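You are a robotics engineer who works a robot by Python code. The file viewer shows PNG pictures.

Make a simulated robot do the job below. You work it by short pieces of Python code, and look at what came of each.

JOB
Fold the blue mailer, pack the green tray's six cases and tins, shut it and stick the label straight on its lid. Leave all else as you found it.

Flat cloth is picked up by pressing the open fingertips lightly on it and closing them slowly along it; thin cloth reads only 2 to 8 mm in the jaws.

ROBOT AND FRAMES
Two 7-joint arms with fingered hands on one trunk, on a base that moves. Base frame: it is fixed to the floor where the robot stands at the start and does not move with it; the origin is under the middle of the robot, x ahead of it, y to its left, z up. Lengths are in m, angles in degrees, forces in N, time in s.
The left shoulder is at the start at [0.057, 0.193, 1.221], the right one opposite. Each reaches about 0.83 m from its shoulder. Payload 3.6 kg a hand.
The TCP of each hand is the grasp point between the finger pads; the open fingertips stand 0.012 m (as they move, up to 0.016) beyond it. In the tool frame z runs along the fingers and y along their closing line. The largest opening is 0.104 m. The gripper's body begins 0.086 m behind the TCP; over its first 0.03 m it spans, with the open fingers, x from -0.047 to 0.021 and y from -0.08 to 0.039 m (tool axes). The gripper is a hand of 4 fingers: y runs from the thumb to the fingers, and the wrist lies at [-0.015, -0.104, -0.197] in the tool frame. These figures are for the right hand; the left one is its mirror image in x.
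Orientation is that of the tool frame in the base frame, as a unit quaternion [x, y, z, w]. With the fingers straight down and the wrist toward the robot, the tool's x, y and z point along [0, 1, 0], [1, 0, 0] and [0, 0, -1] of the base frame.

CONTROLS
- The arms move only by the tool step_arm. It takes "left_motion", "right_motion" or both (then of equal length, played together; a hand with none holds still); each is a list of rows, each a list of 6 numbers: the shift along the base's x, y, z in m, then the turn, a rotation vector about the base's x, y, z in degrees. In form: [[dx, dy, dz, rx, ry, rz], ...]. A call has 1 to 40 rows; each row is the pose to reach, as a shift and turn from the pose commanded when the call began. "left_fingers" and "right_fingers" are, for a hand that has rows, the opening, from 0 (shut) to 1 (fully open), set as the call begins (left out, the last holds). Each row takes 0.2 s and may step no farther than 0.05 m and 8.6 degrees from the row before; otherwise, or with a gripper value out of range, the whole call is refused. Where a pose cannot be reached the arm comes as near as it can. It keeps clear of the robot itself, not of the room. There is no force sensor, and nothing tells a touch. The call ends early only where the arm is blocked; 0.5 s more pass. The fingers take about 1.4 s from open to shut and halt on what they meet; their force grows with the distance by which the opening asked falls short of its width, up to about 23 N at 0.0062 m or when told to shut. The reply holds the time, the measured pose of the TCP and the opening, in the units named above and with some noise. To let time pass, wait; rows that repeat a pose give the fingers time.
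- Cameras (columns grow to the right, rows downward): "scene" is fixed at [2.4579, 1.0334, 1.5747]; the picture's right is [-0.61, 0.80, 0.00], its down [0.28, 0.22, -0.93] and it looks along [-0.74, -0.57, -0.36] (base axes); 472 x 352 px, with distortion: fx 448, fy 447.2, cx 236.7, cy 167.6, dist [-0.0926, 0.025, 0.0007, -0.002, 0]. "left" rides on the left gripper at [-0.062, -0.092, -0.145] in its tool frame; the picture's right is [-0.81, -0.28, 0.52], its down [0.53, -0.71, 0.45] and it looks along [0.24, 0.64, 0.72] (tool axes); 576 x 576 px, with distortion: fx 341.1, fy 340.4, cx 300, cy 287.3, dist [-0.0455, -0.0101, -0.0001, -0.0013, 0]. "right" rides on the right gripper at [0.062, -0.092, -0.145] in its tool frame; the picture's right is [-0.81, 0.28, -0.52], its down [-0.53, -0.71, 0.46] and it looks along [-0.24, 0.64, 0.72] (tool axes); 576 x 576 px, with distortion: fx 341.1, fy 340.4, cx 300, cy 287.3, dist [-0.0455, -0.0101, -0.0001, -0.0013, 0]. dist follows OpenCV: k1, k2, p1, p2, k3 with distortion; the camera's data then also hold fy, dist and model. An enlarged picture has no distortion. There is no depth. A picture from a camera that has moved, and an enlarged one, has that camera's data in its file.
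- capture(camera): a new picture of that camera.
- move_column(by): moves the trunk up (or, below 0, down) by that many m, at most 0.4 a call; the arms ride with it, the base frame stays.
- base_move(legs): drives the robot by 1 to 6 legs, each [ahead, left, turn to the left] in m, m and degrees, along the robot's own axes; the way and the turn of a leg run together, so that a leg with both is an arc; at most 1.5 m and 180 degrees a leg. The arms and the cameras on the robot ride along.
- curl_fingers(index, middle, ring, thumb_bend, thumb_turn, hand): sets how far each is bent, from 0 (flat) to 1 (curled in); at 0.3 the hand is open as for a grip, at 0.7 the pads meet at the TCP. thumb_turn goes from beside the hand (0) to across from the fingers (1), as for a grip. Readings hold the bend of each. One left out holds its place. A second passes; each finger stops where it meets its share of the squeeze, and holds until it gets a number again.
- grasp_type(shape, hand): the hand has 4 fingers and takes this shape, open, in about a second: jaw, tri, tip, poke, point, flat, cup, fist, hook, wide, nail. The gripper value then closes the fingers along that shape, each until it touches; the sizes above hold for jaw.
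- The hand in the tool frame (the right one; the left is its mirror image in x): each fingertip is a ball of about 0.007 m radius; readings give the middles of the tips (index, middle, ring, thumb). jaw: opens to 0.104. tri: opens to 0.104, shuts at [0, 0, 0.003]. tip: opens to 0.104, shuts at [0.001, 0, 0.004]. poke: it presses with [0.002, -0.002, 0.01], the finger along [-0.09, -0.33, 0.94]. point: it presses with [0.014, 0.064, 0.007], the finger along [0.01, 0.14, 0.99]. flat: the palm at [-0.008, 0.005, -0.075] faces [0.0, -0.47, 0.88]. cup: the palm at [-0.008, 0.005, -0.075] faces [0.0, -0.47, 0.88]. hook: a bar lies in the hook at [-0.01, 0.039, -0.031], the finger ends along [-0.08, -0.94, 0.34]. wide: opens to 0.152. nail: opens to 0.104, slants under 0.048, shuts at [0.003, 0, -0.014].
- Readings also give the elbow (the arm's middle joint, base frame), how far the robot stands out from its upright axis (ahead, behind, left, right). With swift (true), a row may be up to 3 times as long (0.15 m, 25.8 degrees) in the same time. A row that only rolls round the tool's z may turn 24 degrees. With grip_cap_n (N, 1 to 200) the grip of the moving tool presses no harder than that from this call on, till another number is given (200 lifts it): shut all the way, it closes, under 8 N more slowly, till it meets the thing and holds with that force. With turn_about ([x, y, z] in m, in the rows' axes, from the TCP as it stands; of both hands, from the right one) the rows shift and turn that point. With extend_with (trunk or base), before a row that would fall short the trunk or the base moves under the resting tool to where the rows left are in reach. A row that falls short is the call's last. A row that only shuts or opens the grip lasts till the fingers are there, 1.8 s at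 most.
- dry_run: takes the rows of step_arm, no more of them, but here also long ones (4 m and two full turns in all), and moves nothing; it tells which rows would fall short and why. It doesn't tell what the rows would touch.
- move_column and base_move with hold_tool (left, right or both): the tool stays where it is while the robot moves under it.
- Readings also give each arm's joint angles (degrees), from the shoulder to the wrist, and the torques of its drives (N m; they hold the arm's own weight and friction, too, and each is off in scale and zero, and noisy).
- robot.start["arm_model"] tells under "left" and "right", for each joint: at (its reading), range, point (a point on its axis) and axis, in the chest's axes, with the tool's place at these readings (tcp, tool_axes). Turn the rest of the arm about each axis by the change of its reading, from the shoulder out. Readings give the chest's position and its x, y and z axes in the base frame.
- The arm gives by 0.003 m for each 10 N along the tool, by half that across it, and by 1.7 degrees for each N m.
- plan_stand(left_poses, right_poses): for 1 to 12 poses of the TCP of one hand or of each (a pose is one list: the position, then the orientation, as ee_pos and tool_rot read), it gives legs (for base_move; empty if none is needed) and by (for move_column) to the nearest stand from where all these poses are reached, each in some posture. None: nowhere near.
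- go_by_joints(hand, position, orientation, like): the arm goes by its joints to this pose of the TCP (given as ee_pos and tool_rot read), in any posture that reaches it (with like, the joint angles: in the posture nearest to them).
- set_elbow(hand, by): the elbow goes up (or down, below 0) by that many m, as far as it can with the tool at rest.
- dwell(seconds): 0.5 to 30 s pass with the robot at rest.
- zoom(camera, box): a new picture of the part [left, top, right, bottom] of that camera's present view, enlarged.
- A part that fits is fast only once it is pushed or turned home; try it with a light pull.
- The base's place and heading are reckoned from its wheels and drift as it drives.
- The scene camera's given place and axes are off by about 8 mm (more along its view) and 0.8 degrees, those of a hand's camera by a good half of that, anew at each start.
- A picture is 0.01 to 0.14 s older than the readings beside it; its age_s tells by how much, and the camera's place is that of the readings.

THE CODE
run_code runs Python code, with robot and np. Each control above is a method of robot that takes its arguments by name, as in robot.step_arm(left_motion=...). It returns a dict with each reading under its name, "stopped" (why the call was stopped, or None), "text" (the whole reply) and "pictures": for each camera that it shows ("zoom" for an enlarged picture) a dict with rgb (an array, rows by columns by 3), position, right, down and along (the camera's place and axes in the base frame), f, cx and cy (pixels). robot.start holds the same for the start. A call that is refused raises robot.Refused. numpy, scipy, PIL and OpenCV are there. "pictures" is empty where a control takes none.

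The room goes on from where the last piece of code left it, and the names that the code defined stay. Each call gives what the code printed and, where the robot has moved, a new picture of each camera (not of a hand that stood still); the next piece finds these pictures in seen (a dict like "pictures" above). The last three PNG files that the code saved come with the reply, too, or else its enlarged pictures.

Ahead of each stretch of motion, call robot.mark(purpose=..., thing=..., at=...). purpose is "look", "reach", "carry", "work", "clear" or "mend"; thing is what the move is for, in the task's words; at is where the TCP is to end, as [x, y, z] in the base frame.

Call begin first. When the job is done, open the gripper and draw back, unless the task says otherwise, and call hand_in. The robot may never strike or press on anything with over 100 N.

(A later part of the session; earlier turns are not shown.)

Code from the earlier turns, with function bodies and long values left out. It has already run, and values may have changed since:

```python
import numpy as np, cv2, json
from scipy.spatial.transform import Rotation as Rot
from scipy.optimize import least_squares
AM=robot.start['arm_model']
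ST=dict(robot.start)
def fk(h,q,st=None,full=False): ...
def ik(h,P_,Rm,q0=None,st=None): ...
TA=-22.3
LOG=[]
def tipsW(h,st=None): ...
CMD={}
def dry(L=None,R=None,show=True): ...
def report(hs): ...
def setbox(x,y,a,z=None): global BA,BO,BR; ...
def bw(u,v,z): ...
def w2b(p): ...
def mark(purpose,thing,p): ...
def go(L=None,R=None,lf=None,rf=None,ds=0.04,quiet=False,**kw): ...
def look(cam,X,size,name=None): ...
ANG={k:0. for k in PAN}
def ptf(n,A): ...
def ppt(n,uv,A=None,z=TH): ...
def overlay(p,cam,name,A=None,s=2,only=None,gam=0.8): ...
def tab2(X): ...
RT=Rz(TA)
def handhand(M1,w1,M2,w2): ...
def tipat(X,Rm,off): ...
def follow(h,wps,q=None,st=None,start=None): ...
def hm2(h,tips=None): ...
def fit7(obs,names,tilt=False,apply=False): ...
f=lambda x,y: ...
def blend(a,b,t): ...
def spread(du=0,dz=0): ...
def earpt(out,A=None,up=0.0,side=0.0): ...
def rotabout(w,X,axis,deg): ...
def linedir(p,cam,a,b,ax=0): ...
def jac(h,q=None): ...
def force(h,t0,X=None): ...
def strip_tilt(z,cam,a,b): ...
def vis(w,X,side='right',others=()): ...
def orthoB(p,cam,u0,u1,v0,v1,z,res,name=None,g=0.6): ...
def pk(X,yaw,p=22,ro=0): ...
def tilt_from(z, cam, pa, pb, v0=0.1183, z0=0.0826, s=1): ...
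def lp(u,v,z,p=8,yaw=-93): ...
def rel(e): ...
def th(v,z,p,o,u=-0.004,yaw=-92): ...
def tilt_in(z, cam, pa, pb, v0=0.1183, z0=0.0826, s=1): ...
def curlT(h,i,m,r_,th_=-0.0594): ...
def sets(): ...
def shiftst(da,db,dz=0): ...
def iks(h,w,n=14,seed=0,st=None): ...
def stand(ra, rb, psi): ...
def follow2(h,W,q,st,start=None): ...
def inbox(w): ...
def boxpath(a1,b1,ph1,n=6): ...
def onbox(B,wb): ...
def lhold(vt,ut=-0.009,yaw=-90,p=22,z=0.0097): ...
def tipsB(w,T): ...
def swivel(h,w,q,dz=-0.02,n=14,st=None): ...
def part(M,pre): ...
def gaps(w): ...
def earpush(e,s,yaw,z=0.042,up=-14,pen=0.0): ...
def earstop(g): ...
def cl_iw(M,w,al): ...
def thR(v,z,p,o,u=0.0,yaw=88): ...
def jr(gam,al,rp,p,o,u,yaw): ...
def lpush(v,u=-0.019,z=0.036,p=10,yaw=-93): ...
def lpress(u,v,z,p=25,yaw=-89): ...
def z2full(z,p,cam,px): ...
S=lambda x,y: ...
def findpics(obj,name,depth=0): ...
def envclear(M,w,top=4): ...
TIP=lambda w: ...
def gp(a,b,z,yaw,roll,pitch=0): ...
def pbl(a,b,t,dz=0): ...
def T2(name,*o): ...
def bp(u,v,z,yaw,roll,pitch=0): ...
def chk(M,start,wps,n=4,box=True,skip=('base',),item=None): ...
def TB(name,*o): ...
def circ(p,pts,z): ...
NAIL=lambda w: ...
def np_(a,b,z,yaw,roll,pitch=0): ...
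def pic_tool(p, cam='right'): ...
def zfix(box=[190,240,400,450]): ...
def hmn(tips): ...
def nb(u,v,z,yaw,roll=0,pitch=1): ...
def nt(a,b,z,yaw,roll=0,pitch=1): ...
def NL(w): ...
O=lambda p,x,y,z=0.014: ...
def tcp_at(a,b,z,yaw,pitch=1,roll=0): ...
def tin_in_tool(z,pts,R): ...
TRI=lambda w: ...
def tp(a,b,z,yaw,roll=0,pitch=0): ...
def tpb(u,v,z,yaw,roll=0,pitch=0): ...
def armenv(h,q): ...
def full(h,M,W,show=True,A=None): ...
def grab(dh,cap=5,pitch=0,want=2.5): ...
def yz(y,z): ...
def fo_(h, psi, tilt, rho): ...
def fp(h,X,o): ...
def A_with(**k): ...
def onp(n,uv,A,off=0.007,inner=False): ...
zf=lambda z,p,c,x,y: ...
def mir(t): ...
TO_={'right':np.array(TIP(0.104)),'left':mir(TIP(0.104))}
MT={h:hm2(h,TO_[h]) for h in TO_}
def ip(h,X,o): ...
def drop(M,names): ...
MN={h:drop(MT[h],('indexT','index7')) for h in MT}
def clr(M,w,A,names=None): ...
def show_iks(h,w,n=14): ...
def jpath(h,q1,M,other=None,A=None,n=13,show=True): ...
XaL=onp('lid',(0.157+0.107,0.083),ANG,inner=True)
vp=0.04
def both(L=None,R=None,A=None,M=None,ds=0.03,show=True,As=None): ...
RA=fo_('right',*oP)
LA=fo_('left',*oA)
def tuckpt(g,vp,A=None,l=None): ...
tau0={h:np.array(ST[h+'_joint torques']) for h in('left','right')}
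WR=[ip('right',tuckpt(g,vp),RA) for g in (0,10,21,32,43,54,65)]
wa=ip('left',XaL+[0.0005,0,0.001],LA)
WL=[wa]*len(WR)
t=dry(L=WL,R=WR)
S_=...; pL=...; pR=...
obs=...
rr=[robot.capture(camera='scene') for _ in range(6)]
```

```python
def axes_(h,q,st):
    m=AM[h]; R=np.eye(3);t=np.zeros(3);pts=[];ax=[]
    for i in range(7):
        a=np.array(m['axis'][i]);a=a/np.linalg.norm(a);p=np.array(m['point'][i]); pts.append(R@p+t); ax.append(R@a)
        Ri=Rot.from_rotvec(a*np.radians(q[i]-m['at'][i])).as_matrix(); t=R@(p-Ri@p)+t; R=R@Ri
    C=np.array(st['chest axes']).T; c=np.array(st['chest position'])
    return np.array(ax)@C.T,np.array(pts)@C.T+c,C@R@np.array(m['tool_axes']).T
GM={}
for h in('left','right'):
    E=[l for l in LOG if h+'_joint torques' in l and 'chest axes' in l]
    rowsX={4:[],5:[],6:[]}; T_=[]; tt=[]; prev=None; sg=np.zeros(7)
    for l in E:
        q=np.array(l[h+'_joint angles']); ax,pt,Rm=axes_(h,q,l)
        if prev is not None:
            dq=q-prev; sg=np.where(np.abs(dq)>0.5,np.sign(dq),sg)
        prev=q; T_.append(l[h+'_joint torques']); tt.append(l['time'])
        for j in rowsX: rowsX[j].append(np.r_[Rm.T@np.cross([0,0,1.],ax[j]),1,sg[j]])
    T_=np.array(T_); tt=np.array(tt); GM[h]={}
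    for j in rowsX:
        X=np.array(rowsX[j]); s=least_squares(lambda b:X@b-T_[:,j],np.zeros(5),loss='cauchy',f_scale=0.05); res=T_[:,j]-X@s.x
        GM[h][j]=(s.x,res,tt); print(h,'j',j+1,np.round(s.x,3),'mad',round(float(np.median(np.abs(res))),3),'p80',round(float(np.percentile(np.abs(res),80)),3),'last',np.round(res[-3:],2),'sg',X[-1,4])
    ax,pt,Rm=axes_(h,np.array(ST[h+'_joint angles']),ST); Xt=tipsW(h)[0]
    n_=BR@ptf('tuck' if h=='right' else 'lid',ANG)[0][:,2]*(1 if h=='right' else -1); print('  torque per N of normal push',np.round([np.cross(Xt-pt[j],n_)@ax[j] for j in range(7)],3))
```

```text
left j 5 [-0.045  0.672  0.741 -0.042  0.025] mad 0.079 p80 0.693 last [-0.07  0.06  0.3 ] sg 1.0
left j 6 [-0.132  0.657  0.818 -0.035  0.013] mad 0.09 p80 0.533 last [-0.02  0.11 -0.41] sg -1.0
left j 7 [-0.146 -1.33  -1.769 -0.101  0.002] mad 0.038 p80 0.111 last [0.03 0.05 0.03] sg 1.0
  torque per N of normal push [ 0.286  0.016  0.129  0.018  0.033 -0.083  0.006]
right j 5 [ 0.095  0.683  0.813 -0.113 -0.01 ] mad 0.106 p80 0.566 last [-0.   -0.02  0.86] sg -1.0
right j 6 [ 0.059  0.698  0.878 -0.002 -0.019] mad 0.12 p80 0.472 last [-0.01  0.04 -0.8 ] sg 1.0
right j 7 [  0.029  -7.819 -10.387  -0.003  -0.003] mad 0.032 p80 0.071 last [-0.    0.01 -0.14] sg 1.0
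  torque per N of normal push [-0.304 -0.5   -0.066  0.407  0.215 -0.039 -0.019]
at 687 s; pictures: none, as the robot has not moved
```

```python
def links_(h,q,st):
    m=AM[h]; R=np.eye(3);t=np.zeros(3);pts=[];ax=[];Rs=[]; C=np.array(st['chest axes']).T; c=np.array(st['chest position'])
    for i in range(7):
        a=np.array(m['axis'][i]);a=a/np.linalg.norm(a);p=np.array(m['point'][i]); pts.append(C@(R@p+t)+c); ax.append(C@R@a)
        Ri=Rot.from_rotvec(a*np.radians(q[i]-m['at'][i])).as_matrix(); t=R@(p-Ri@p)+t; R=R@Ri; Rs.append(C@R)
    return np.array(ax),np.array(pts),Rs
def regs(h,log):
    E=[l for l in log if h+'_joint torques' in l and 'chest axes' in l]; X=[[] for _ in range(7)]; prev=None; sg=np.zeros(7)
    for l in E:
        q=np.array(l[h+'_joint angles']); ax,pt,Rs=links_(h,q,l)
        if prev is not None: dq=q-prev; sg=np.where(np.abs(dq)>0.5,np.sign(dq),sg)
        prev=q
        for j in range(7): X[j].append(np.r_[np.concatenate([Rs[k].T@np.cross([0,0,1.],ax[j]) for k in range(j,7)]),1,sg[j]])
    return [np.array(x) for x in X],np.array([l[h+'_joint torques'] for l in E]),E
GB={}; SIG={}
for h in('left','right'):
    X,T_,E=regs(h,LOG); free=(np.abs(GM[h][4][1])<0.15)&(np.abs(GM[h][5][1])<0.15)&(np.abs(GM[h][6][1])<0.1)
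    # one sample per distinct posture
    Q=np.array([l[h+'_joint angles'] for l in E]); wgt=1/np.sqrt([(np.abs(Q-q).max(1)<3).sum() for q in Q])
    GB[h]=[]; SIG[h]=[]
    for j in range(7):
        s=least_squares(lambda b:np.r_[((X[j]@b-T_[:,j])*wgt)[free],b*0.01],np.zeros(X[j].shape[1]),loss='soft_l1',f_scale=0.1); res=T_[:,j]-X[j]@s.x
        GB[h].append(s.x); SIG[h].append(max(0.03,1.48*float(np.median(np.abs(res[free])))))
        print(h,j+1,'n',free.sum(),'fric',round(s.x[-1],2),'sig',round(SIG[h][-1],2),'last',np.round(res[-3:],2))
def fext(h,X=None,idx=-1,show=True):
    Xr,T_,E=regs(h,LOG); l=E[idx]; res=np.array([T_[idx,j]-Xr[j][idx]@GB[h][j] for j in range(7)])
    ax,pt,Rs=links_(h,np.array(l[h+'_joint angles']),l); X=tipsW(h)[0] if X is None else X
    J=np.array([np.cross(ax[j],X-pt[j]) for j in range(7)])/np.array(SIG[h])[:,None]
    F=np.linalg.lstsq(J,res/SIG[h],rcond=None)[0]; sd=np.sqrt(np.diag(BR.T@np.linalg.inv(J.T@J)@BR))
    if show: print(h,'F (box axes)',np.round(BR.T@F,1),'+-',np.round(sd,1),'misfit',np.round(J@F-res/SIG[h],1))
    return BR.T@F
FL=fext('left'); FR=fext('right')
for h,F_ in(('left',FL),('right',FR)): print(h,np.round(w2b(tipsW(h)[0]),4))
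hz=ppt('tuck',(0.3065,0),ANG,z=0.0015)[0]; print('crease',hz,'moment',np.cross(w2b(tipsW('right')[0])-hz,FR)[1])
hl=ppt('lid',(0.157,0),ANG,z=0.0015)[0]; print('lid moment',np.cross(w2b(tipsW('right')[0])-hl,FR)[1]+np.cross(w2b(tipsW('left')[0])-hl,FL)[1])
```

```text
left 1 n 145 fric -0.03 sig 0.23 last [-0.49 -0.    0.63]
left 2 n 145 fric 0.06 sig 0.29 last [-0.35  0.3   0.86]
left 3 n 145 fric -0.03 sig 0.21 last [-0.27 -0.34  0.95]
left 4 n 145 fric -0.04 sig 0.23 last [ 0.45 -0.27  0.01]
left 5 n 145 fric 0.02 sig 0.05 last [-0.07  0.02  0.26]
left 6 n 145 fric 0.02 sig 0.05 last [ 0.01  0.08 -0.43]
left 7 n 145 fric -0.01 sig 0.03 last [0.01 0.06 0.04]
right 1 n 135 fric -0.01 sig 0.38 last [-0.01  0.03 -2.76]
right 2 n 135 fric -0.12 sig 0.33 last [-0.04  0.1  -1.49]
right 3 n 135 fric -0.02 sig 0.13 last [-0.07 -0.1  -1.5 ]
right 4 n 135 fric -0.03 sig 0.21 last [0.07 0.05 1.22]
right 5 n 135 fric -0.0 sig 0.06 last [0.04 0.   0.89]
right 6 n 135 fric -0.01 sig 0.07 last [-0.03  0.01 -0.83]
right 7 n 135 fric -0.01 sig 0.03 last [ 0.01  0.02 -0.13]
left F (box axes) [1.9 1.5 1.2] +- [0.8 0.4 0.2] misfit [ 1.2 -1.9  0.  -1.9 -0.3  0.6 -0. ]
right F (box axes) [-2.7 -1.4 -4.4] +- [0.3 0.5 0.3] misfit [ 1.1  0.2 -0.6  1.3 -0.1  0.2  1.6]
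left [0.0391 0.0912 0.1898]
right [0.0212 0.0417 0.2695]
crease [0.0398 0.     0.225 ] moment -0.2027293210626646
lid moment -0.532875072205043
at 687 s; pictures: none, as the robot has not moved
```

```python
for h in('left','right'):
    Xr,T_,E=regs(h,LOG); print(h)
    for i,l in enumerate(E):
        if l['time']>260: break
        res=np.array([T_[i,j]-Xr[j][i]@GB[h][j] for j in range(7)])
        ax,pt,Rs=links_(h,np.array(l[h+'_joint angles']),l); X=np.array(l[h+'_ee_pos']); Rm=Rot.from_quat(l[h+'_tool_rot']).as_matrix() if len(l[h+'_tool_rot'])==4 else None
        J=np.array([np.cross(ax[j],X-pt[j]) for j in range(7)])/np.array(SIG[h])[:,None]
        F=np.linalg.lstsq(J,res/SIG[h],rcond=None)[0]
        th=X+Rm@np.array(l[h+'_fingertips'][3]); ix=X+Rm@np.array(l[h+'_fingertips'][0])
        if np.linalg.norm(F)>1.5: print(' ',l['time'],'F',np.round(RT.T@F,1),'thumb',np.round(tab2(th),3),'index',np.round(tab2(ix),3))
```

```text
left
  9.6 F [ 0.7 -0.  -4.6] thumb [0.358 0.468 0.012] index [0.352 0.35  0.011]
  11.7 F [-2.9  2.6 -3.6] thumb [0.2   0.508 0.01 ] index [0.226 0.393 0.012]
  25.2 F [-1.2  0.4  0.9] thumb [0.202 0.425 0.033] index [0.251 0.412 0.042]
  45.2 F [ 3.9 -1.  -4.5] thumb [0.197 0.432 0.008] index [0.248 0.419 0.009]
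  68.2 F [ 2.9 -1.5 -0.7] thumb [0.181 0.354 0.008] index [0.232 0.338 0.013]
  76.8 F [ 4.2 -3.1  2.2] thumb [0.184 0.352 0.012] index [0.233 0.336 0.016]
  84.1 F [1.3 0.3 3.7] thumb [0.204 0.344 0.06 ] index [0.246 0.331 0.085]
  90.9 F [-0.9  1.2  0.4] thumb [0.301 0.429 0.067] index [0.339 0.415 0.099]
  102.7 F [ 2.1 -1.8  0.2] thumb [0.313 0.418 0.062] index [0.351 0.405 0.093]
  149.4 F [-3.5 -0.6 -0.9] thumb [0.198 0.595 0.113] index [0.223 0.558 0.083]
  151.2 F [-4.1 -1.1 -0.4] thumb [0.142 0.556 0.102] index [0.177 0.525 0.077]
  158.0 F [ -8.   -5.8 -10. ] thumb [0.112 0.518 0.08 ] index [0.161 0.5   0.06 ]
  163.0 F [-2.  -0.8 -0.2] thumb [0.144 0.554 0.107] index [0.179 0.523 0.079]
  168.0 F [-1.4 -0.  -0.6] thumb [0.144 0.554 0.107] index [0.179 0.523 0.079]
  178.2 F [-1.2  0.2 -0.9] thumb [0.144 0.554 0.108] index [0.179 0.523 0.079]
  192.3 F [-3.   3.   4.2] thumb [-0.111  0.477  0.03 ] index [-0.058  0.473  0.021]
  200.1 F [ 3.2 -2.8 -0.4] thumb [0.044 0.532 0.066] index [0.096 0.519 0.058]
  204.0 F [ 0.4 -3.8 -0.6] thumb [0.226 0.636 0.096] index [0.236 0.594 0.064]
  210.3 F [-2.4  1.1  0.4] thumb [0.365 0.375 0.118] index [0.38  0.342 0.076]
  225.2 F [-5.3 -4.7 -0.6] thumb [0.302 0.458 0.119] index [0.324 0.429 0.081]
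  226.9 F [-4.2 -3.2  1. ] thumb [0.302 0.458 0.118] index [0.321 0.426 0.078]
  228.2 F [-2.6 -2.  -0.2] thumb [0.3   0.458 0.117] index [0.32  0.427 0.077]
  229.7 F [-2.3 -2.   0.4] thumb [0.3   0.458 0.117] index [0.319 0.428 0.078]
  231.4 F [-2.7 -1.3  0.1] thumb [0.3   0.458 0.117] index [0.318 0.427 0.077]
  233.6 F [-3.6 -1.7  0.3] thumb [0.3   0.455 0.118] index [0.318 0.425 0.079]
  249.8 F [-0.5  0.9  1.3] thumb [0.006 0.681 0.022] index [0.054 0.659 0.02 ]
  252.1 F [ 0.3 -0.6  1.7] thumb [0.056 0.567 0.063] index [0.104 0.546 0.056]
  253.4 F [ 1.5 -0.6  0.6] thumb [0.065 0.552 0.066] index [0.113 0.531 0.059]
  255.2 F [-0.6  0.9  1.8] thumb [0.066 0.551 0.067] index [0.114 0.53  0.06 ]
  258.5 F [ 1.1 -0.8  1. ] thumb [0.097 0.523 0.151] index [0.142 0.503 0.131]
right
  5.2 F [ 1.   0.1 -1.3] thumb [0.045 0.213 0.064] index [0.162 0.222 0.048]
  22.3 F [ 0.4 -0.5 -4.4] thumb [0.288 0.203 0.01 ] index [0.342 0.31  0.011]
  25.2 F [-0.8  0.7 -5.1] thumb [0.289 0.204 0.009] index [0.343 0.31  0.01 ]
  45.2 F [-1.2  0.2 -4.7] thumb [0.292 0.205 0.01 ] index [0.344 0.309 0.01 ]
  52.9 F [-0.9  0.2 -6. ] thumb [0.292 0.206 0.01 ] index [0.344 0.309 0.01 ]
  68.2 F [ -0.8   0.6 -11.6] thumb [0.292 0.207 0.01 ] index [0.344 0.309 0.01 ]
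  76.8 F [ -3.5   0.6 -10.2] thumb [0.293 0.206 0.009] index [0.345 0.309 0.01 ]
  84.1 F [ -2.4   0.6 -12.4] thumb [0.292 0.206 0.01 ] index [0.345 0.309 0.011]
  90.9 F [ -2.2   0.5 -12.2] thumb [0.292 0.206 0.01 ] index [0.345 0.309 0.01 ]
  93.2 F [ -2.    0.5 -12. ] thumb [0.292 0.206 0.01 ] index [0.345 0.309 0.01 ]
  102.7 F [ -2.4   0.8 -11.2] thumb [0.29  0.206 0.01 ] index [0.345 0.309 0.01 ]
  118.0 F [ -0.5   0.2 -13.1] thumb [0.292 0.206 0.01 ] index [0.345 0.309 0.01 ]
  135.1 F [-2.  -1.7  1.1] thumb [0.138 0.325 0.038] index [0.139 0.338 0.044]
  145.7 F [ -2.3   2.5 -15.9] thumb [0.05  0.526 0.066] index [0.127 0.484 0.012]
  149.4 F [  0.3  -1.2 -14.6] thumb [0.048 0.527 0.066] index [0.128 0.487 0.01 ]
  151.2 F [  0.2  -1.1 -12.8] thumb [0.042 0.528 0.067] index [0.128 0.488 0.009]
  153.1 F [ -0.1   0.1 -12.6] thumb [0.041 0.528 0.069] index [0.125 0.488 0.009]
  154.9 F [  2.6   2.8 -12.3] thumb [0.019 0.5   0.058] index [0.107 0.465 0.01 ]
  158.0 F [  0.6   1.3 -10.6] thumb [0.016 0.5   0.058] index [0.108 0.465 0.01 ]
  161.1 F [  1.5   1.7 -10.8] thumb [0.022 0.5   0.06 ] index [0.11  0.464 0.01 ]
  163.0 F [  0.9   0.7 -10.3] thumb [0.018 0.5   0.06 ] index [0.11  0.464 0.01 ]
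  168.0 F [  2.1   1.  -10.3] thumb [0.018 0.5   0.06 ] index [0.109 0.464 0.009]
  173.0 F [  1.8   1.  -10.1] thumb [0.018 0.5   0.06 ] index [0.108 0.465 0.008]
  178.2 F [  1.7   1.3 -10. ] thumb [0.018 0.5   0.059] index [0.108 0.464 0.01 ]
  183.2 F [  1.7   1.3 -10. ] thumb [0.018 0.5   0.059] index [0.108 0.464 0.01 ]
  185.0 F [  1.9   1.7 -10.5] thumb [0.018 0.5   0.059] index [0.108 0.464 0.01 ]
  188.2 F [  2.1   2.3 -10.7] thumb [0.018 0.5   0.059] index [0.108 0.464 0.01 ]
  192.3 F [ 1.4  0.6 -9.8] thumb [0.117 0.438 0.066] index [0.202 0.397 0.01 ]
  194.9 F [  0.8   0.7 -10.4] thumb [0.118 0.439 0.065] index [0.203 0.398 0.01 ]
  197.4 F [  1.3   0.7 -10.1] thumb [0.118 0.438 0.065] index [0.205 0.396 0.01 ]
  200.1 F [ 0.6  1.  -9.7] thumb [0.118 0.438 0.065] index [0.203 0.395 0.01 ]
  204.0 F [ -0.3   3.3 -10.3] thumb [0.119 0.438 0.066] index [0.205 0.396 0.01 ]
  205.3 F [ -0.7   2.8 -10.2] thumb [0.119 0.438 0.066] index [0.205 0.396 0.01 ]
  207.8 F [-1.4  2.  -9.3] thumb [0.119 0.438 0.066] index [0.205 0.396 0.01 ]
  209.0 F [ -0.7   2.1 -10.1] thumb [0.119 0.438 0.066] index [0.205 0.396 0.01 ]
  210.3 F [-0.2  0.  -9.2] thumb [0.117 0.438 0.065] index [0.204 0.396 0.01 ]
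  213.9 F [ 2.  -2.1 -9. ] thumb [0.116 0.438 0.066] index [0.201 0.397 0.01 ]
  216.3 F [  2.3  -0.9 -10.5] thumb [0.117 0.438 0.066] index [0.201 0.397 0.01 ]
  217.6 F [ 0.7  1.1 -0.8] thumb [0.121 0.415 0.159] index [0.205 0.372 0.103]
  225.2 F [10.6  7.7 -9.9] thumb [0.161 0.279 0.055] index [0.295 0.366 0.073]
  226.9 F [ 1.9  2.  -0.7] thumb [0.174 0.285 0.071] index [0.303 0.369 0.096]
  228.2 F [ 3.4  4.1 -3.8] thumb [0.176 0.291 0.071] index [0.302 0.369 0.097]
  229.7 F [2.  2.1 0.1] thumb [0.184 0.299 0.077] index [0.303 0.37  0.107]
  231.4 F [2.1 1.5 0. ] thumb [0.179 0.301 0.078] index [0.303 0.37  0.107]
  233.6 F [ 12.6   7.2 -19.4] thumb [0.166 0.291 0.063] index [0.305 0.36  0.078]
  248.6 F [-1.3 -0.7 -2.6] thumb [0.145 0.339 0.049] index [0.153 0.349 0.048]
  249.8 F [-1.  -1.9 -4.3] thumb [0.141 0.335 0.046] index [0.149 0.344 0.046]
  252.1 F [-0.6 -0.3 -5.5] thumb [0.141 0.334 0.046] index [0.149 0.344 0.046]
  253.4 F [-1.9 -0.5 -5.2] thumb [0.14  0.337 0.044] index [0.149 0.345 0.045]
  255.2 F [-2.1  0.1 -3.2] thumb [0.158 0.345 0.053] index [0.165 0.354 0.048]
  258.5 F [-2.3  1.9 -3.9] thumb [0.154 0.35  0.053] index [0.161 0.365 0.048]
  259.6 F [-1.8  0.6 -3.5] thumb [0.156 0.348 0.053] index [0.163 0.363 0.047]
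at 687 s; pictures: none, as the robot has not moved
```

```python
def pco(n,X,A=None):
    R_,t=ptf(n,A or ANG); return (np.array(X)-t)@R_
print('pusher on tuck',np.round(pco('tuck',w2b(tipsW('right')[0]))-[0.3065,0,0],4),'anvil on lid',np.round(pco('lid',w2b(tipsW('left')[0]))-[0.157,0,0],4))
for s_ in (0.105,0.115):
  for va in (0.043,0.06):
    Xa=onp('lid',(0.157+s_,va),ANG,inner=True)
    for o in [(41.5,15,45),(30,10,45),(30,5,35),(22,8,40),(35,0,30)]:
        w=ip('left',Xa,o); fo=follow('left',[w]); q=fo[-1][0]
        print(s_,va,o,[clr(MN['left'],w,A_with(tuck=g)) for g in (13,85,100)],np.round(q).astype(int).tolist(),armenv('left',q)[0])
```

```text
pusher on tuck [ 0.0478  0.0417 -0.0052] anvil on lid [0.1162 0.0912 0.0127]
0.105 0.043 (41.5, 15, 45) [(4.4, 'lid', 'index6'), (4.4, 'lid', 'index6'), (-5.5, 'tuck', 'index0')] [34, 51, -7, 100, -8, 23, 105] 51
0.105 0.043 (30, 10, 45) [(-0.8, 'owL', 'ringw'), (-0.8, 'owL', 'ringw'), (-0.8, 'owL', 'ringw')] [44, 51, -14, 85, -9, 43, 111] 32
0.105 0.043 (30, 5, 35) [(-3.0, 'front', 'ringw'), (-3.0, 'front', 'ringw'), (-3.0, 'front', 'ringw')] [40, 51, -13, 91, -3, 35, 116] 33
0.105 0.043 (22, 8, 40) [(-0.4, 'lid', 'index6'), (-0.4, 'lid', 'index6'), (-0.4, 'lid', 'index6')] [50, 52, -19, 79, -9, 50, 119] 34
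0.105 0.043 (35, 0, 30) [(-3.7, 'front', 'ringw'), (-3.7, 'front', 'ringw'), (-3.7, 'front', 'ringw')] [35, 47, -8, 97, 0, 27, 114] 26
0.105 0.06 (41.5, 15, 45) [(4.4, 'lid', 'index6'), (4.4, 'lid', 'index6'), (-4.6, 'tuck', 'index1')] [34, 52, -7, 97, -8, 25, 106] 51
0.105 0.06 (30, 10, 45) [(2.2, 'lid', 'index6'), (2.2, 'lid', 'index6'), (2.2, 'lid', 'index6')] [45, 51, -14, 82, -9, 45, 112] 32
0.105 0.06 (30, 5, 35) [(2.4, 'lid', 'index6'), (2.4, 'lid', 'index6'), (2.4, 'lid', 'index6')] [40, 52, -13, 88, -3, 38, 117] 33
0.105 0.06 (22, 8, 40) [(-0.4, 'lid', 'index6'), (-0.4, 'lid', 'index6'), (-0.4, 'lid', 'index6')] [51, 53, -19, 76, -9, 53, 120] 34
0.105 0.06 (35, 0, 30) [(-3.2, 'front', 'ringw'), (-3.2, 'front', 'ringw'), (-3.2, 'front', 'ringw')] [35, 48, -8, 95, 0, 29, 116] 26
0.115 0.043 (41.5, 15, 45) [(4.4, 'lid', 'index6'), (0.7, 'tuck', 'index2'), (-8.5, 'tuck', 'index3')] [33, 52, -6, 102, -8, 22, 106] 61
0.115 0.043 (30, 10, 45) [(2.2, 'lid', 'index6'), (2.2, 'lid', 'index6'), (-5.7, 'tuck', 'palm')] [43, 52, -13, 87, -8, 41, 111] 41
0.115 0.043 (30, 5, 35) [(2.4, 'lid', 'index6'), (2.4, 'lid', 'index6'), (-4.3, 'tuck', 'palm')] [39, 53, -12, 93, -3, 34, 117] 42
0.115 0.043 (22, 8, 40) [(-0.4, 'lid', 'index6'), (-0.4, 'lid', 'index6'), (-1.2, 'tuck', 'palm')] [49, 54, -18, 81, -8, 49, 120] 43
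0.115 0.043 (35, 0, 30) [(4.5, 'lid', 'index6'), (4.5, 'lid', 'index6'), (-1.9, 'tuck', 'index0')] [34, 48, -7, 99, 0, 26, 115] 36
0.115 0.06 (41.5, 15, 45) [(4.4, 'lid', 'index6'), (0.7, 'tuck', 'index2'), (-8.5, 'tuck', 'index3')] [34, 53, -6, 99, -7, 24, 107] 61
0.115 0.06 (30, 10, 45) [(2.2, 'lid', 'index6'), (2.2, 'lid', 'index6'), (-1.9, 'tuck', 'index2')] [44, 53, -13, 84, -8, 44, 112] 41
0.115 0.06 (30, 5, 35) [(2.4, 'lid', 'index6'), (2.4, 'lid', 'index6'), (0.6, 'tuck', 'index2')] [40, 54, -12, 90, -3, 37, 118] 42
0.115 0.06 (22, 8, 40) [(-0.4, 'lid', 'index6'), (-0.4, 'lid', 'index6'), (-0.4, 'lid', 'index6')] [50, 54, -18, 78, -8, 52, 121] 43
0.115 0.06 (35, 0, 30) [(4.5, 'lid', 'index6'), (4.5, 'lid', 'index6'), (0.9, 'tuck', 'index1')] [34, 49, -7, 97, 1, 28, 116] 36
at 687 s; pictures: none, as the robot has not moved
```

```python
def pp(n,x,y,z,A=None): return ppt(n,(x,y),A or ANG,z=z)[0]
RL=CMD['left'][1]; RL2=fo_('left',39,12,44)
cur=w2b(CMD['left'][0]+RL@TO_['left'][0]); c0=pco('lid',cur); print(np.round(c0-[0.157,0,0],4))
curR=w2b(CMD['right'][0]+RA@TO_['right'][0]); c1=pco('tuck',curR); print(np.round(c1-[0.3065,0,0],4))
WL=[ip('left',pp('lid',c0[0]-0.001,c0[1]-0.002,c0[2]+0.007),RL),ip('left',pp('lid',0.157+0.112,0.066,c0[2]+0.009),blend(RL,RL2,0.5)),ip('left',pp('lid',0.157+0.109,0.044,c0[2]+0.007),RL2),ip('left',pp('lid',0.157+0.108,0.042,c0[2]+0.002),RL2),ip('left',pp('lid',0.157+0.108,0.042,c0[2]-0.0005),RL2)]
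WR=[CMD['right']]*5
g0=ANG['tuck']
for g in (20,28,36,44,52):
    WR.append(ip('right',pp('tuck',c1[0]-0.004*(g-g0)/72,c1[1],c1[2],A_with(tuck=g)),RA)); WL.append(WL[-1])
print([clr(MN['left'],w,A_with(tuck=g)) for w,g in zip(WL,[13]*5+[20,28,36,44,88])])
t=dry(L=WL,R=WR)
if t.startswith('every'):
    mark('mend','tuck flap of the blue mailer',WL[-1][0]); r=go(L=WL[:5],quiet=True)
    mark('work','tuck flap of the blue mailer',WR[-1][0]); r=go(R=WR[5:])
    for h in('left','right'): print(h,np.round(w2b(tipsW(h))[0],4)); fext(h)
    pR=robot.capture(camera='right')['pictures']['right']; pL=robot.capture(camera='left')['pictures']['left']
    overlay(pR,'right','ovR.png',A=A_with(tuck=52),only=S_); overlay(pL,'left','ovL.png',A=A_with(tuck=52),only=S_)
```

```text
[0.1167 0.0907 0.0116]
[ 0.0469  0.0413 -0.0015]
[(13.0, 'lid', 'index6'), (15.0, 'lid', 'index6'), (10.7, 'front', 'ringw'), (7.9, 'lid', 'index6'), (5.4, 'lid', 'index6'), (5.4, 'lid', 'index6'), (5.4, 'lid', 'index6'), (5.4, 'lid', 'index6'), (5.4, 'lid', 'index6'), (5.4, 'lid', 'index6')]
every row is in reach
right t 690.0 box [-0.0374 -0.0051  0.2451] err mm [ 0.8 -1.2  2.9] deg [ 0.2 -0.2 -0.2] open 0.0976 bend [0.35, 0.93, 0.95, 0.33, 0.97]
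   q [141.1, -1.9, -90.9, 80.2, 80.0, -59.7, 49.3] tau [14.4, 0.73, 6.03, 0.1, 0.53, 0.27, -0.09]
   tips [[0.0008, 0.0509, 0.0053], [-0.0086, -0.0039, -0.0465], [-0.0251, -0.0071, -0.0558], [0.0002, -0.0591, 0.0015]]
left [0.0358 0.0377 0.1723]
left F (box axes) [3.3 1.4 3.6] +- [0.7 0.4 0.2] misfit [ 1.6 -0.1  0.4 -2.5 -0.9  0.8 -1.8]
right [-0.0055  0.0349  0.2431]
right F (box axes) [-3.5 -0.4 -4. ] +- [0.3 0.5 0.4] misfit [ 1.3 -2.5  0.  -1.1 -0.1 -0.8  0.4]
at 692 s; pictures: scene, right, left, ovR.png, ovL.png
```

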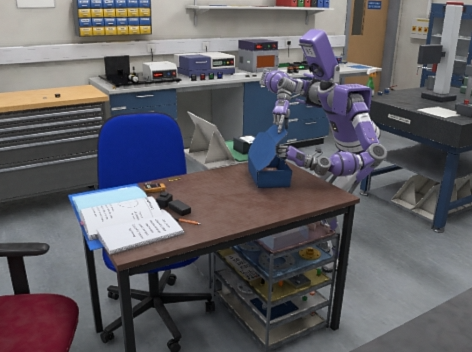

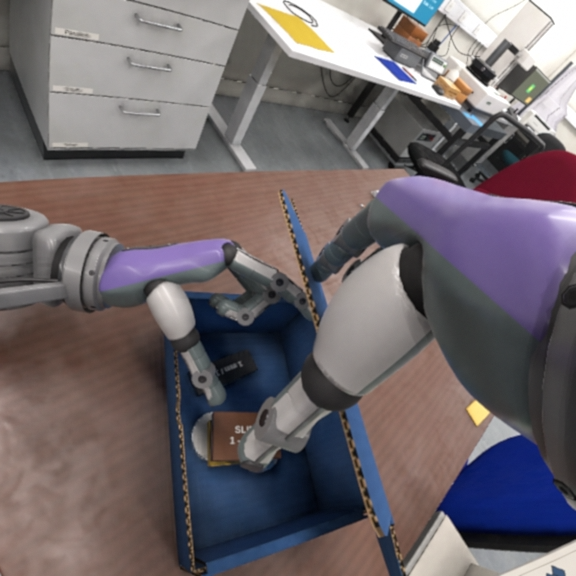

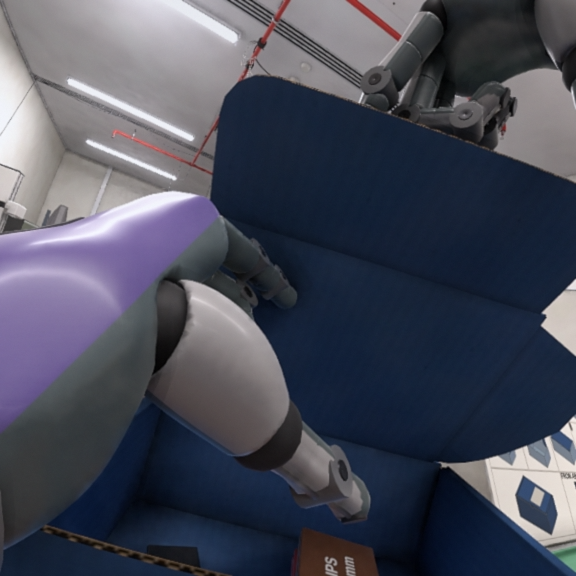

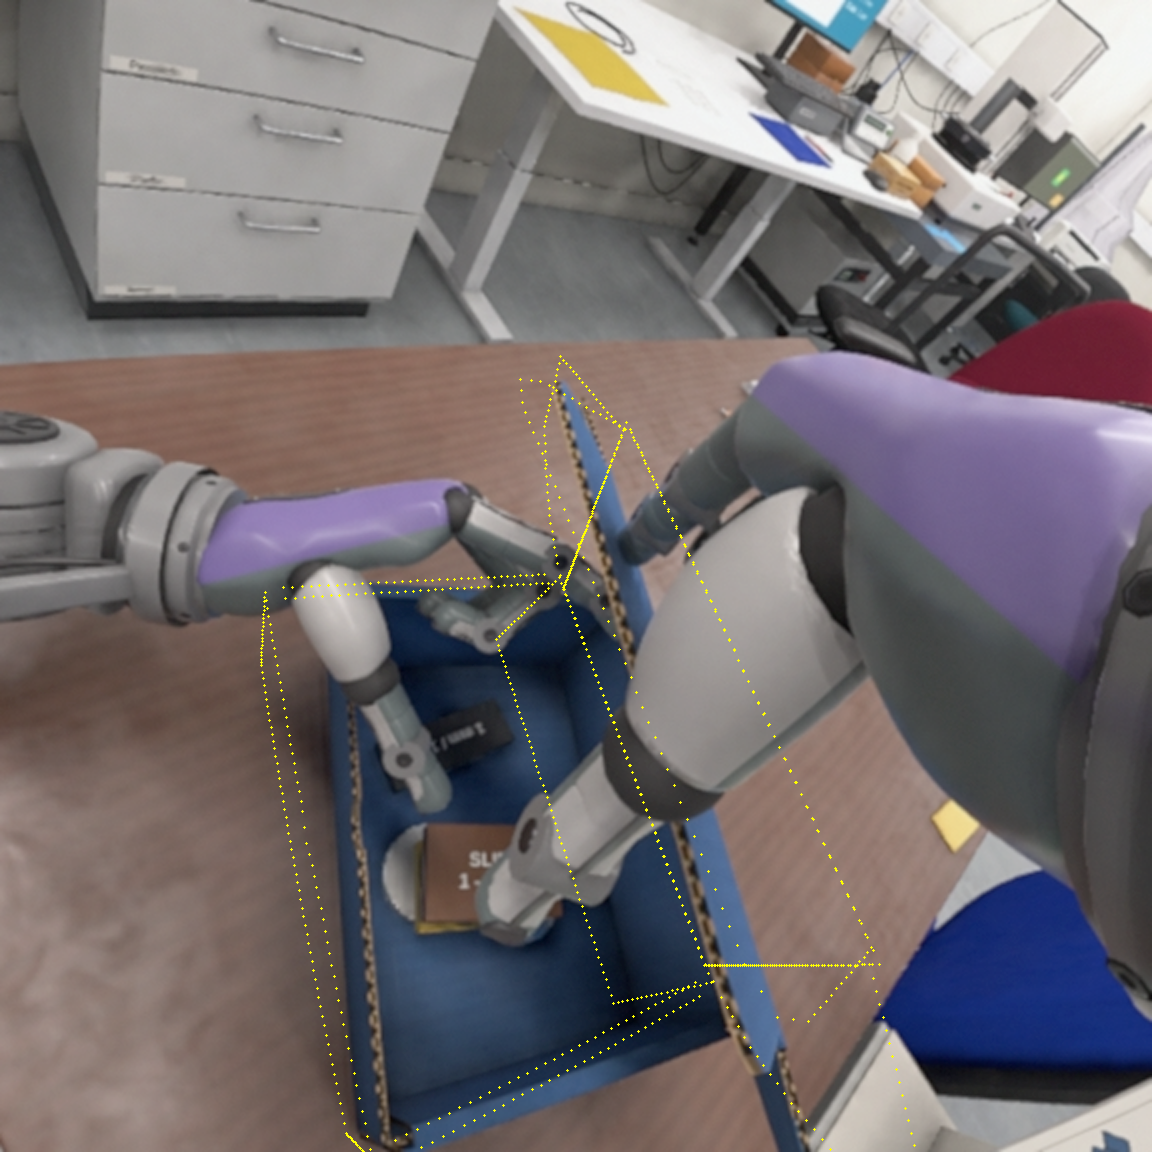

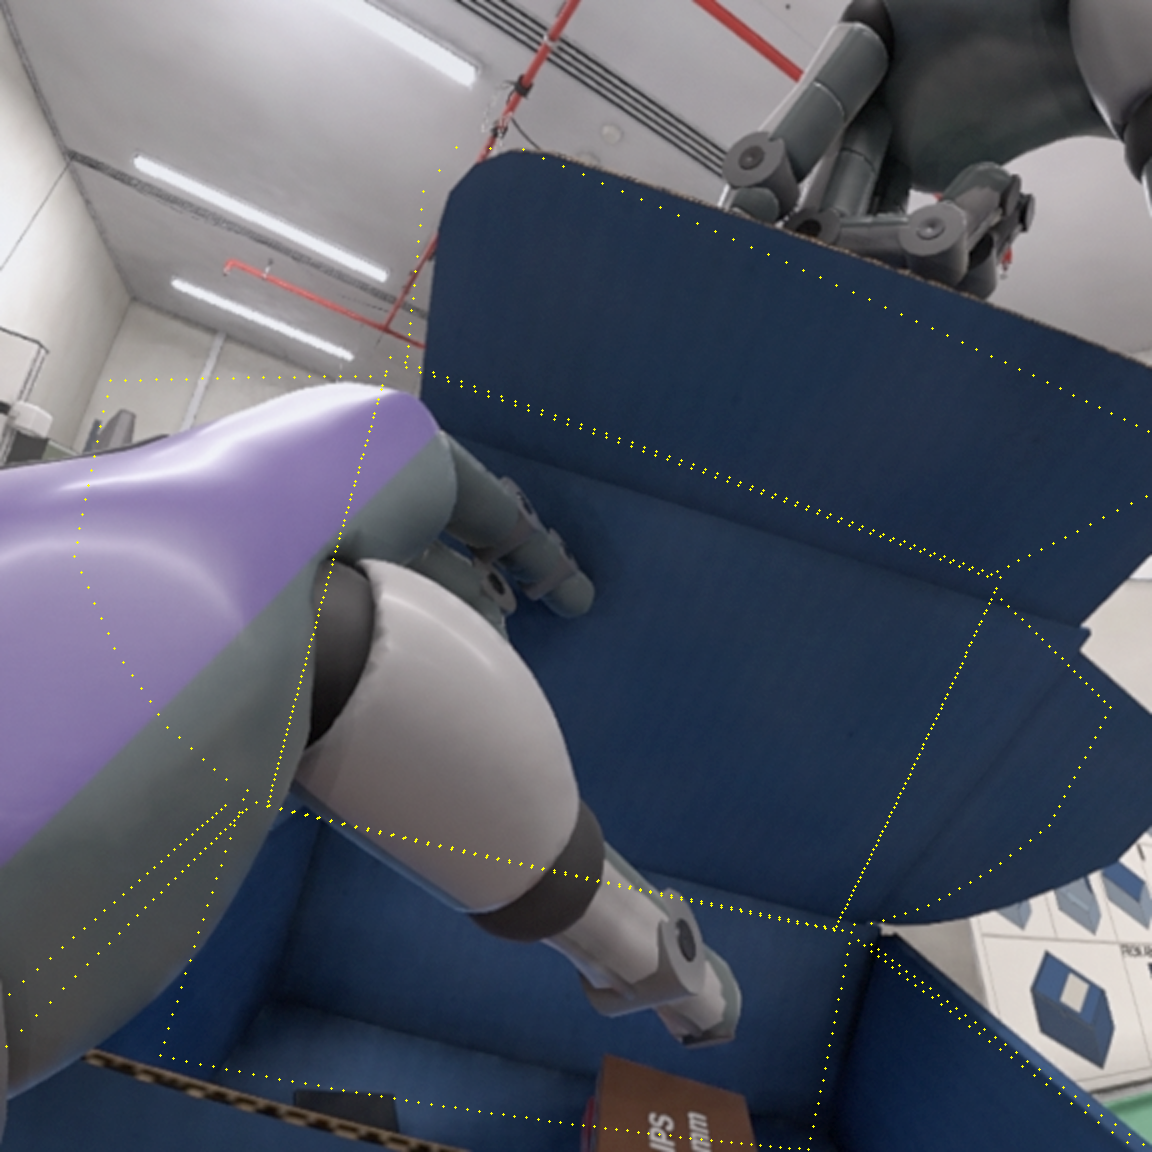

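```python
report(['left','right'])
obs=[(pR,'right','front',(-0.1577,-0.1153),f(388,1150)),
(pR,'right','tuck',(0.376,-0.097),f(757,1072)),
(pR,'right','tuck',(0.376,0.097),f(560,383)),
(pR,'right','lid',(0.3065,-0.1075,0.0),f(783,1050)),
(pR,'right','base',(0.074,0.110,0.003),f(562,665)),
(pR,'right','base',(0.074,-0.110,0.003),f(632,1010)),
(pR,'right','stR',(0.0735,-0.2005),f(728,1038)),
(pL,'left','lid',(0.3065,-0.1075,0.003),f(1090,630)),
(pL,'left','lid',(0.157,-0.1075,0.003),f(868,924)),
(pL,'left','base',(0.074,0.110,0.003),f(268,1005)),
(pL,'left','tuck',(0.376,0.097,0.003),f(470,172)),
]
x=fit7(obs,['back','lid','tuck'],tilt=True)
x=fit7(obs,['back','lid','tuck'])
look('scene',bw(0,0,0.12),90,'sc.png')
```

```text
left t 690.0 box [0.0036 0.0254 0.1433] err mm [-0.9  0.4 -1.5] deg [ 0.1 -0.1  0.3] open 0.0964 bend [0.39, 0.93, 0.95, 0.33, 0.97]
   q [34.8, 50.0, -7.6, 97.2, -6.8, 27.1, 105.4] tau [9.03, 10.6, 7.77, 4.91, 0.89, 0.19, 0.12]
   tips [[0.0008, 0.0448, 0.0046], [0.0089, -0.0038, -0.0472], [0.0254, -0.0068, -0.055], [-0.0005, -0.0601, 0.0021]]
right t 690.0 box [-0.0374 -0.0051  0.2451] err mm [ 0.8 -1.2  2.9] deg [ 0.2 -0.2 -0.2] open 0.0976 bend [0.35, 0.93, 0.95, 0.33, 0.97]
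   q [141.1, -1.9, -90.9, 80.2, 80.0, -59.7, 49.3] tau [14.4, 0.73, 6.03, 0.1, 0.53, 0.27, -0.09]
   tips [[0.0008, 0.0509, 0.0053], [-0.0086, -0.0039, -0.0465], [-0.0251, -0.0071, -0.0558], [0.0002, -0.0591, 0.0015]]
{'back': 82.0, 'lid': 43.5, 'tuck': 10.5} pose [ 21.1 -10.2  -7.5  -0.1  -0.    2. ] res [0, 0, -1, -7, 0, 0, 3, -2, -4, 0, 1, 7, 0, -2, 2, 6, -1, 1, 2, 0, 5, -1]
{'back': 84.4, 'lid': 40.4, 'tuck': 11.2} pose [ 22.2 -10.2  -7.5] res [1, -1, -1, -7, 0, 0, 2, -2, -4, 1, 1, 7, -1, -2, 1, 7, -1, 4, 2, 2, 5, 0]
at 694 s; pictures: sc.png
```

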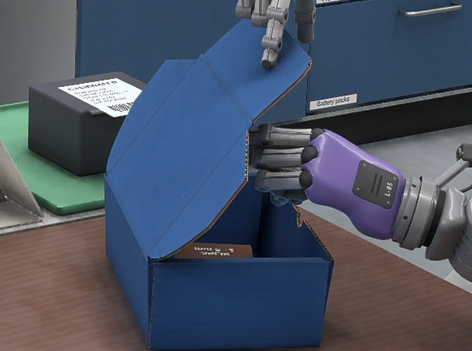

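```python
x=fit7(obs,['back','lid','tuck'],apply=True); ANG['dfL']=0
def mt(h,w): 
    t=np.array(TIP(w)); return hm2(h,t if h=='right' else mir(t))
def flappt(h,s,d,A): return pp('dfL' if h=='left' else 'dfR',0.157+s,(0.1075+d)*(1 if h=='left' else -1),0.0015,A)
PC=np.array([0,-0.0005,0.0035])
def pinch(h,X,o): return tipat(bw(*X),fo_(h,*o),PC)
def AF(th,b,g=5): return A_with(lid=th+90-ANG['back'],dfL=b,dfR=b,tuck=g)
sp,dp=0.100,0.056
for tilt in (15,28):
  for h in('left','right'):
    print(h,tilt); Mc=drop(mt(h,0.003),('indexT','index7','thumbT','thumb6'))
    seq=[(20,0,25),(18,25,35),(14,60,50),(11,90,62),(30,90,62),(50,90,62)]
    W=[pinch(h,flappt(h,sp,dp,AF(th,b)),(ps,tilt,-15 if b<30 else 0)) for th,b,ps in seq]
    fo=follow(h,W)
    for (th,b,ps),w,(q,e,a) in zip(seq,W,fo): print('  ',(th,b),np.round(w2b(w[0]),3),clr(Mc,w,AF(th,b)),envclear(Mc,w,1)[0],armenv(h,q)[0],np.round(q).astype(int).tolist(),round(e,1))
    if h=='left': WLs=W
  print([handhand(mt('left',0.003),a,mt('right',0.003),b) for a,b in zip(WLs,W)][-3:])
```

```text
{'back': 84.4, 'lid': 40.4, 'tuck': 11.2} pose [ 22.2 -10.2  -7.5] res [1, -1, -1, -7, 0, 0, 2, -2, -4, 1, 1, 7, -1, -2, 1, 7, -1, 4, 2, 2, 5, 0]
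table [0.2343 0.2394 0.    ] -20.9
left 15
   (20, 0) [0.048 0.167 0.177] (8.3, 'dfL', 'index6') (402, 'easel', 'index6') 180 [133, 55, -132, 49, 19, 53, 170] 0.0
   (18, 25) [0.029 0.161 0.171] (10.8, 'dfL', 'middle6') (404, 'easel', 'thumb5') 174 [141, 67, -134, 72, 17, 31, 169] 0.0
   (14, 60) [0.01  0.138 0.169] (10.5, 'dfL', 'thumb5') (387, 'easel', 'thumb5') 145 [86, 80, -68, 96, 46, 4, 116] 0.0
   (11, 90) [0.007 0.11  0.171] (7.4, 'dfL', 'thumb5') (359, 'easel', 'thumb5') 147 [43, 68, -16, 112, 14, -24, 136] 0.0
   (30, 90) [-0.018  0.11   0.142] (4.2, 'dfL', 'thumb5') (369, 'easel', 'thumb5') 118 [30, 65, -7, 113, 8, -21, 137] 0.0
   (50, 90) [-0.032  0.11   0.105] (3.6, 'owL', 'ring7') (372, 'easel', 'thumb5') 81 [25, 60, -4, 111, 4, -17, 136] 0.0
right 15
   (20, 0) [ 0.048 -0.167  0.177] (8.3, 'dfR', 'index6') (93, 'label', 'palm') 91 [95, 29, -77, 123, 0, -84, 168] 0.0
   (18, 25) [ 0.029 -0.161  0.171] (10.8, 'dfR', 'middle6') (102, 'label', 'ring1') 67 [92, 19, -78, 121, -7, -100, 170] 0.0
   (14, 60) [ 0.01  -0.138  0.169] (10.5, 'dfR', 'thumb5') (134, 'label', 'ring1') 50 [86, 4, -80, 110, -30, -113, 157] 0.0
   (11, 90) [ 0.007 -0.11   0.171] (7.4, 'dfR', 'thumb5') (169, 'label', 'ring2') 72 [76, -12, -70, 92, -48, -113, 149] 0.0
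   (30, 90) [-0.018 -0.11   0.142] (4.2, 'dfR', 'thumb5') (155, 'rimL', 'ring2') 74 [71, -12, -72, 92, -52, -113, 152] 0.0
   (50, 90) [-0.032 -0.11   0.105] (3.6, 'owR', 'ring7') (136, 'rimL', 'ring2') 75 [67, -12, -75, 89, -54, -112, 157] 0.0
[(108, 'wrist', 'wrist'), (108, 'wrist', 'wrist'), (108, 'wrist', 'wrist')]
left 28
   (20, 0) [0.049 0.167 0.178] (9.2, 'dfL', 'index6') (402, 'easel', 'thumb5') 217 [145, 54, -145, 56, 13, 45, 170] 2.2
   (18, 25) [0.029 0.161 0.172] (10.0, 'dfL', 'thumb5') (401, 'easel', 'thumb5') 196 [150, 63, -145, 75, 11, 26, 170] 9.8
   (14, 60) [0.01  0.138 0.169] (9.6, 'dfL', 'thumb5') (386, 'easel', 'thumb5') 188 [156, 76, -142, 99, -1, -2, 168] 0.0
   (11, 90) [0.007 0.109 0.172] (6.3, 'dfL', 'thumb5') (358, 'easel', 'thumb5') 190 [159, 76, -144, 114, 4, -28, 168] 0.0
   (30, 90) [-0.017  0.109  0.143] (4.8, 'dfL', 'thumb5') (368, 'easel', 'thumb5') 162 [151, 81, -140, 116, -3, -28, 170] 0.0
   (50, 90) [-0.031  0.109  0.105] (5.5, 'dfL', 'thumb5') (371, 'easel', 'thumb5') 124 [104, 84, -97, 115, -10, -28, 170] 0.0
right 28
   (20, 0) [ 0.049 -0.167  0.178] (9.2, 'dfR', 'index6') (109, 'label', 'palm') 132 [109, 27, -84, 120, 19, -90, 166] 0.0
   (18, 25) [ 0.029 -0.161  0.172] (10.0, 'dfR', 'thumb5') (113, 'label', 'ring1') 100 [104, 18, -81, 119, 14, -106, 170] 0.0
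   (14, 60) [ 0.01  -0.138  0.169] (9.6, 'dfR', 'thumb5') (141, 'label', 'ring2') 104 [108, 8, -90, 109, 7, -113, 170] 21.2
   (11, 90) [ 0.007 -0.109  0.172] (6.3, 'dfR', 'thumb5') (175, 'label', 'ring2') 94 [104, -6, -87, 87, 3, -113, 170] 52.4
   (30, 90) [-0.017 -0.109  0.143] (4.8, 'dfR', 'thumb5') (165, 'rimL', 'ring2') 86 [67, -18, -62, 93, -53, -113, 136] 0.0
   (50, 90) [-0.031 -0.109  0.105] (5.5, 'dfR', 'thumb5') (144, 'rimL', 'ring2') 88 [63, -17, -65, 91, -54, -111, 141] 0.0
[(95, 'wrist', 'wrist'), (95, 'wrist', 'wrist'), (95, 'wrist', 'wrist')]
at 694 s; pictures: none, as the robot has not moved
```

```python
print({k:v for k,v in ST.items() if 'stands' in k or 'robot' in k or 'trunk' in k})
def boxstand(u,v,dpsi=0): X=tab2(bw(u,v,0)); return (X[0],X[1],BA-TA+dpsi)
for S in [boxstand(-0.58,0),boxstand(-0.56,-0.06,5)]:
  print(np.round(S,3)); st=stand(*S)
  for h in('left','right'):
    seq=[(20,0,25),(18,25,35),(14,60,50),(11,90,62),(30,90,62),(50,90,62)]
    W=[pinch(h,flappt(h,sp,dp,AF(th,b)),(ps,20,-15 if b<30 else 0)) for th,b,ps in seq]
    q0=np.array(ST[h+'_joint angles'],float)
    if h=='right':
        x0,y0,hd=ST['robot x, y, heading']; S0_=np.r_[tab2([x0,y0,0])[:2],hd-TA]
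        for t in np.linspace(0,1,8): q0,e,a=ik(h,CMD[h][0]+[0,0,0.07],CMD[h][1],q0,stand(*(S0_+(np.array(S)-S0_)*t)))
        print('held',np.round(q0).astype(int).tolist(),round(e,1)); start=CMD[h]
    else: start=fk(h,q0,st)
    fo=follow(h,W,q=q0,st=st,start=start)
    for (th,b,ps),w,(q,e,a) in zip(seq,W,fo): print('  ',h,(th,b),np.round(q).astype(int).tolist(),round(e,1),'elbow',np.round(w2b(fk(h,q,st,full=True)[2][3]),2))
```

```text
{'trunk travel left (down, up)': [-0.298, 0.238], 'robot x, y, heading': [0.1353, -0.0107, -26.7], 'stands out': [0.612, 0.285, 0.512, 0.26]}
[ -0.308   0.446 -20.914]
   left (20, 0) [82, 62, -50, 111, 47, -36, 117] 0.0 elbow [-0.36  0.46  0.23]
   left (18, 25) [74, 59, -45, 121, 27, -49, 137] 0.0 elbow [-0.37  0.45  0.21]
   left (14, 60) [68, 50, -47, 130, -4, -68, 143] 0.0 elbow [-0.36  0.42  0.16]
   left (11, 90) [71, 36, -52, 129, -17, -89, 142] 0.0 elbow [-0.32  0.35  0.12]
   left (30, 90) [65, 37, -55, 131, -22, -89, 146] 0.0 elbow [-0.34  0.36  0.11]
   left (50, 90) [61, 38, -58, 130, -28, -86, 150] 0.0 elbow [-0.36  0.37  0.1 ]
held [138, 35, -77, 98, 102, -69, 10] 0.0
   right (20, 0) [94, 65, -66, 111, 43, -31, 127] 0.0 elbow [-0.35 -0.46  0.26]
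   right (18, 25) [86, 64, -60, 121, 24, -47, 147] 0.0 elbow [-0.36 -0.46  0.24]
   right (14, 60) [80, 55, -62, 130, -5, -69, 153] 0.0 elbow [-0.34 -0.43  0.2 ]
   right (11, 90) [81, 40, -64, 129, -13, -92, 153] 0.0 elbow [-0.3  -0.38  0.16]
   right (30, 90) [77, 42, -68, 131, -18, -93, 156] 0.0 elbow [-0.31 -0.38  0.15]
   right (50, 90) [72, 42, -71, 129, -24, -91, 160] 0.0 elbow [-0.33 -0.38  0.14]
[ -0.31    0.383 -15.914]
   left (20, 0) [97, 66, -69, 107, 59, -25, 110] 0.0 elbow [-0.38  0.42  0.27]
   left (18, 25) [86, 67, -59, 119, 32, -38, 138] 0.0 elbow [-0.39  0.42  0.25]
   left (14, 60) [76, 60, -57, 130, -2, -59, 151] 0.0 elbow [-0.38  0.41  0.21]
   left (11, 90) [77, 46, -60, 132, -10, -84, 150] 0.0 elbow [-0.34  0.36  0.16]
   left (30, 90) [72, 48, -62, 134, -16, -83, 154] 0.0 elbow [-0.36  0.36  0.15]
   left (50, 90) [67, 49, -65, 132, -23, -81, 158] 0.0 elbow [-0.38  0.37  0.14]
held [141, 35, -79, 103, 98, -67, 22] 0.0
   right (20, 0) [90, 67, -64, 122, 29, -40, 143] 0.0 elbow [-0.31 -0.51  0.26]
   right (18, 25) [85, 64, -62, 130, 15, -58, 157] 0.0 elbow [-0.3  -0.5   0.24]
   right (14, 60) [82, 52, -68, 135, -9, -83, 157] 0.0 elbow [-0.27 -0.46  0.19]
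   right (11, 90) [84, 36, -71, 131, -16, -105, 156] 0.0 elbow [-0.23 -0.39  0.16]
   right (30, 90) [80, 37, -75, 133, -22, -106, 158] 0.0 elbow [-0.25 -0.39  0.15]
   right (50, 90) [76, 37, -79, 131, -27, -104, 162] 0.0 elbow [-0.26 -0.39  0.13]
at 694 s; pictures: none, as the robot has not moved
```

```python
for h in('left','right'): TO_[h][0]=ST[h+'_fingertips'][0]; MT[h]=hm2(h); MN[h]=drop(MT[h],('indexT','index7'))
cR=pco('tuck',w2b(CMD['right'][0]+RA@TO_['right'][0])); print(np.round(cR-[0.3065,0,0],4))
XL=w2b(CMD['left'][0]+CMD['left'][1]@TO_['left'][0]); print(np.round(XL,4))
sts=[(33,6,0.050,-0.007),(29,3,0.055,-0.007),(24,2,0.061,-0.007),(19,2,0.068,-0.007),(15,2,0.080,-0.008),(15,2,0.110,-0.004)]
As=[A_with(lid=th+90-ANG['back'],tuck=g) for th,g,l,o in sts]
WR=[ip('right',pp('tuck',0.3065+l,cR[1],o,A),RA) for (th,g,l,o),A in zip(sts,As)]
RL=CMD['left'][1]
WL=[ip('left',XL+d,RL) for d in([0,0,0],[-0.004,0.002,0],[-0.014,0.008,0.004],[-0.028,0.02,0.012],[-0.04,0.035,0.022],[-0.048,0.05,0.028])]
for wl,wr,A in zip(WL,WR,As): print(np.round(w2b(wr[0]+RA@TO_['right'][0]),3),clr(MN['right'],wr,A),clr(MN['left'],wl,A),clr(MN['left'],wl,ANG),handhand(MT['left'],wl,MT['right'],wr))
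t=dry(L=WL,R=WR)
```

```text
[ 0.0478  0.0423 -0.0005]
[0.0082 0.049  0.1737]
[-0.023  0.042  0.252] (9.9, 'tuck', 'middle6') (4.0, 'lid', 'index6') (-0.0, 'lid', 'index6') (54, 'index4', 'indexT')
[-0.011  0.042  0.264] (9.5, 'tuck', 'middle6') (16.8, 'lid', 'index6') (3.3, 'lid', 'index6') (65, 'index5', 'indexT')
[0.004 0.042 0.278] (10.6, 'tuck', 'index6') (19.6, 'front', 'thumb6') (9.2, 'lid', 'index6') (79, 'index6', 'indexT')
[0.019 0.042 0.29 ] (11.7, 'tuck', 'index6') (25.7, 'front', 'thumbT') (13.8, 'tuck', 'index6') (96, 'index7', 'indexT')
[0.031 0.042 0.306] (20.1, 'tuck', 'index6') (37.4, 'front', 'thumbT') (15.0, 'tuck', 'index6') (117, 'index7', 'indexT')
[0.018 0.042 0.334] (46.0, 'tuck', 'index6') (45.7, 'front', 'thumbT') (19.2, 'tuck', 'index6') (138, 'index7', 'indexT')
every row is in reach
at 697 s; pictures: scene
```

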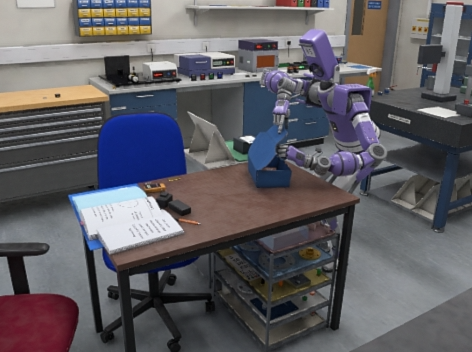

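```python
mark('clear','lid of the blue mailer',WR[-1][0]); r=go(L=WL,R=WR)
pR=robot.capture(camera='right')['pictures']['right']; pL=robot.capture(camera='left')['pictures']['left']
A1=A_with(lid=24,tuck=2)
overlay(pR,'right','ovR.png',A=A1,only=S_); overlay(pL,'left','ovL.png',A=A1,only=S_)
```

```text
left t 698.9 box [-0.0694  0.0819  0.173 ] err mm [ 0.8 -0.8  0.2] deg [ 0.  -0.1  0.2] open 0.0987 bend [0.3, 0.93, 0.95, 0.33, 0.97]
   q [24.2, 57.8, 4.0, 97.8, -1.4, 33.2, 108.4] tau [6.12, 11.68, 6.42, 3.43, 0.43, 0.31, -0.01]
   tips [[0.0, 0.0576, 0.002], [0.0089, -0.0038, -0.0472], [0.0254, -0.0068, -0.055], [-0.0005, -0.0601, 0.0021]]
right t 698.9 box [-0.0066 -0.0023  0.3381] err mm [ 1.5 -0.6  2.2] deg [-0.2 -0.   0.1] open 0.0992 bend [0.3, 0.93, 0.95, 0.33, 0.97]
   q [146.2, -6.0, -83.4, 58.1, 91.7, -67.2, 28.4] tau [18.35, 2.37, 6.24, -1.72, -0.21, 0.64, -0.02]
   tips [[0.0, 0.058, 0.0022], [-0.0086, -0.0039, -0.0465], [-0.0251, -0.0071, -0.0558], [0.0002, -0.0591, 0.0015]]
at 699 s; pictures: scene, right, left, ovR.png, ovL.png
```

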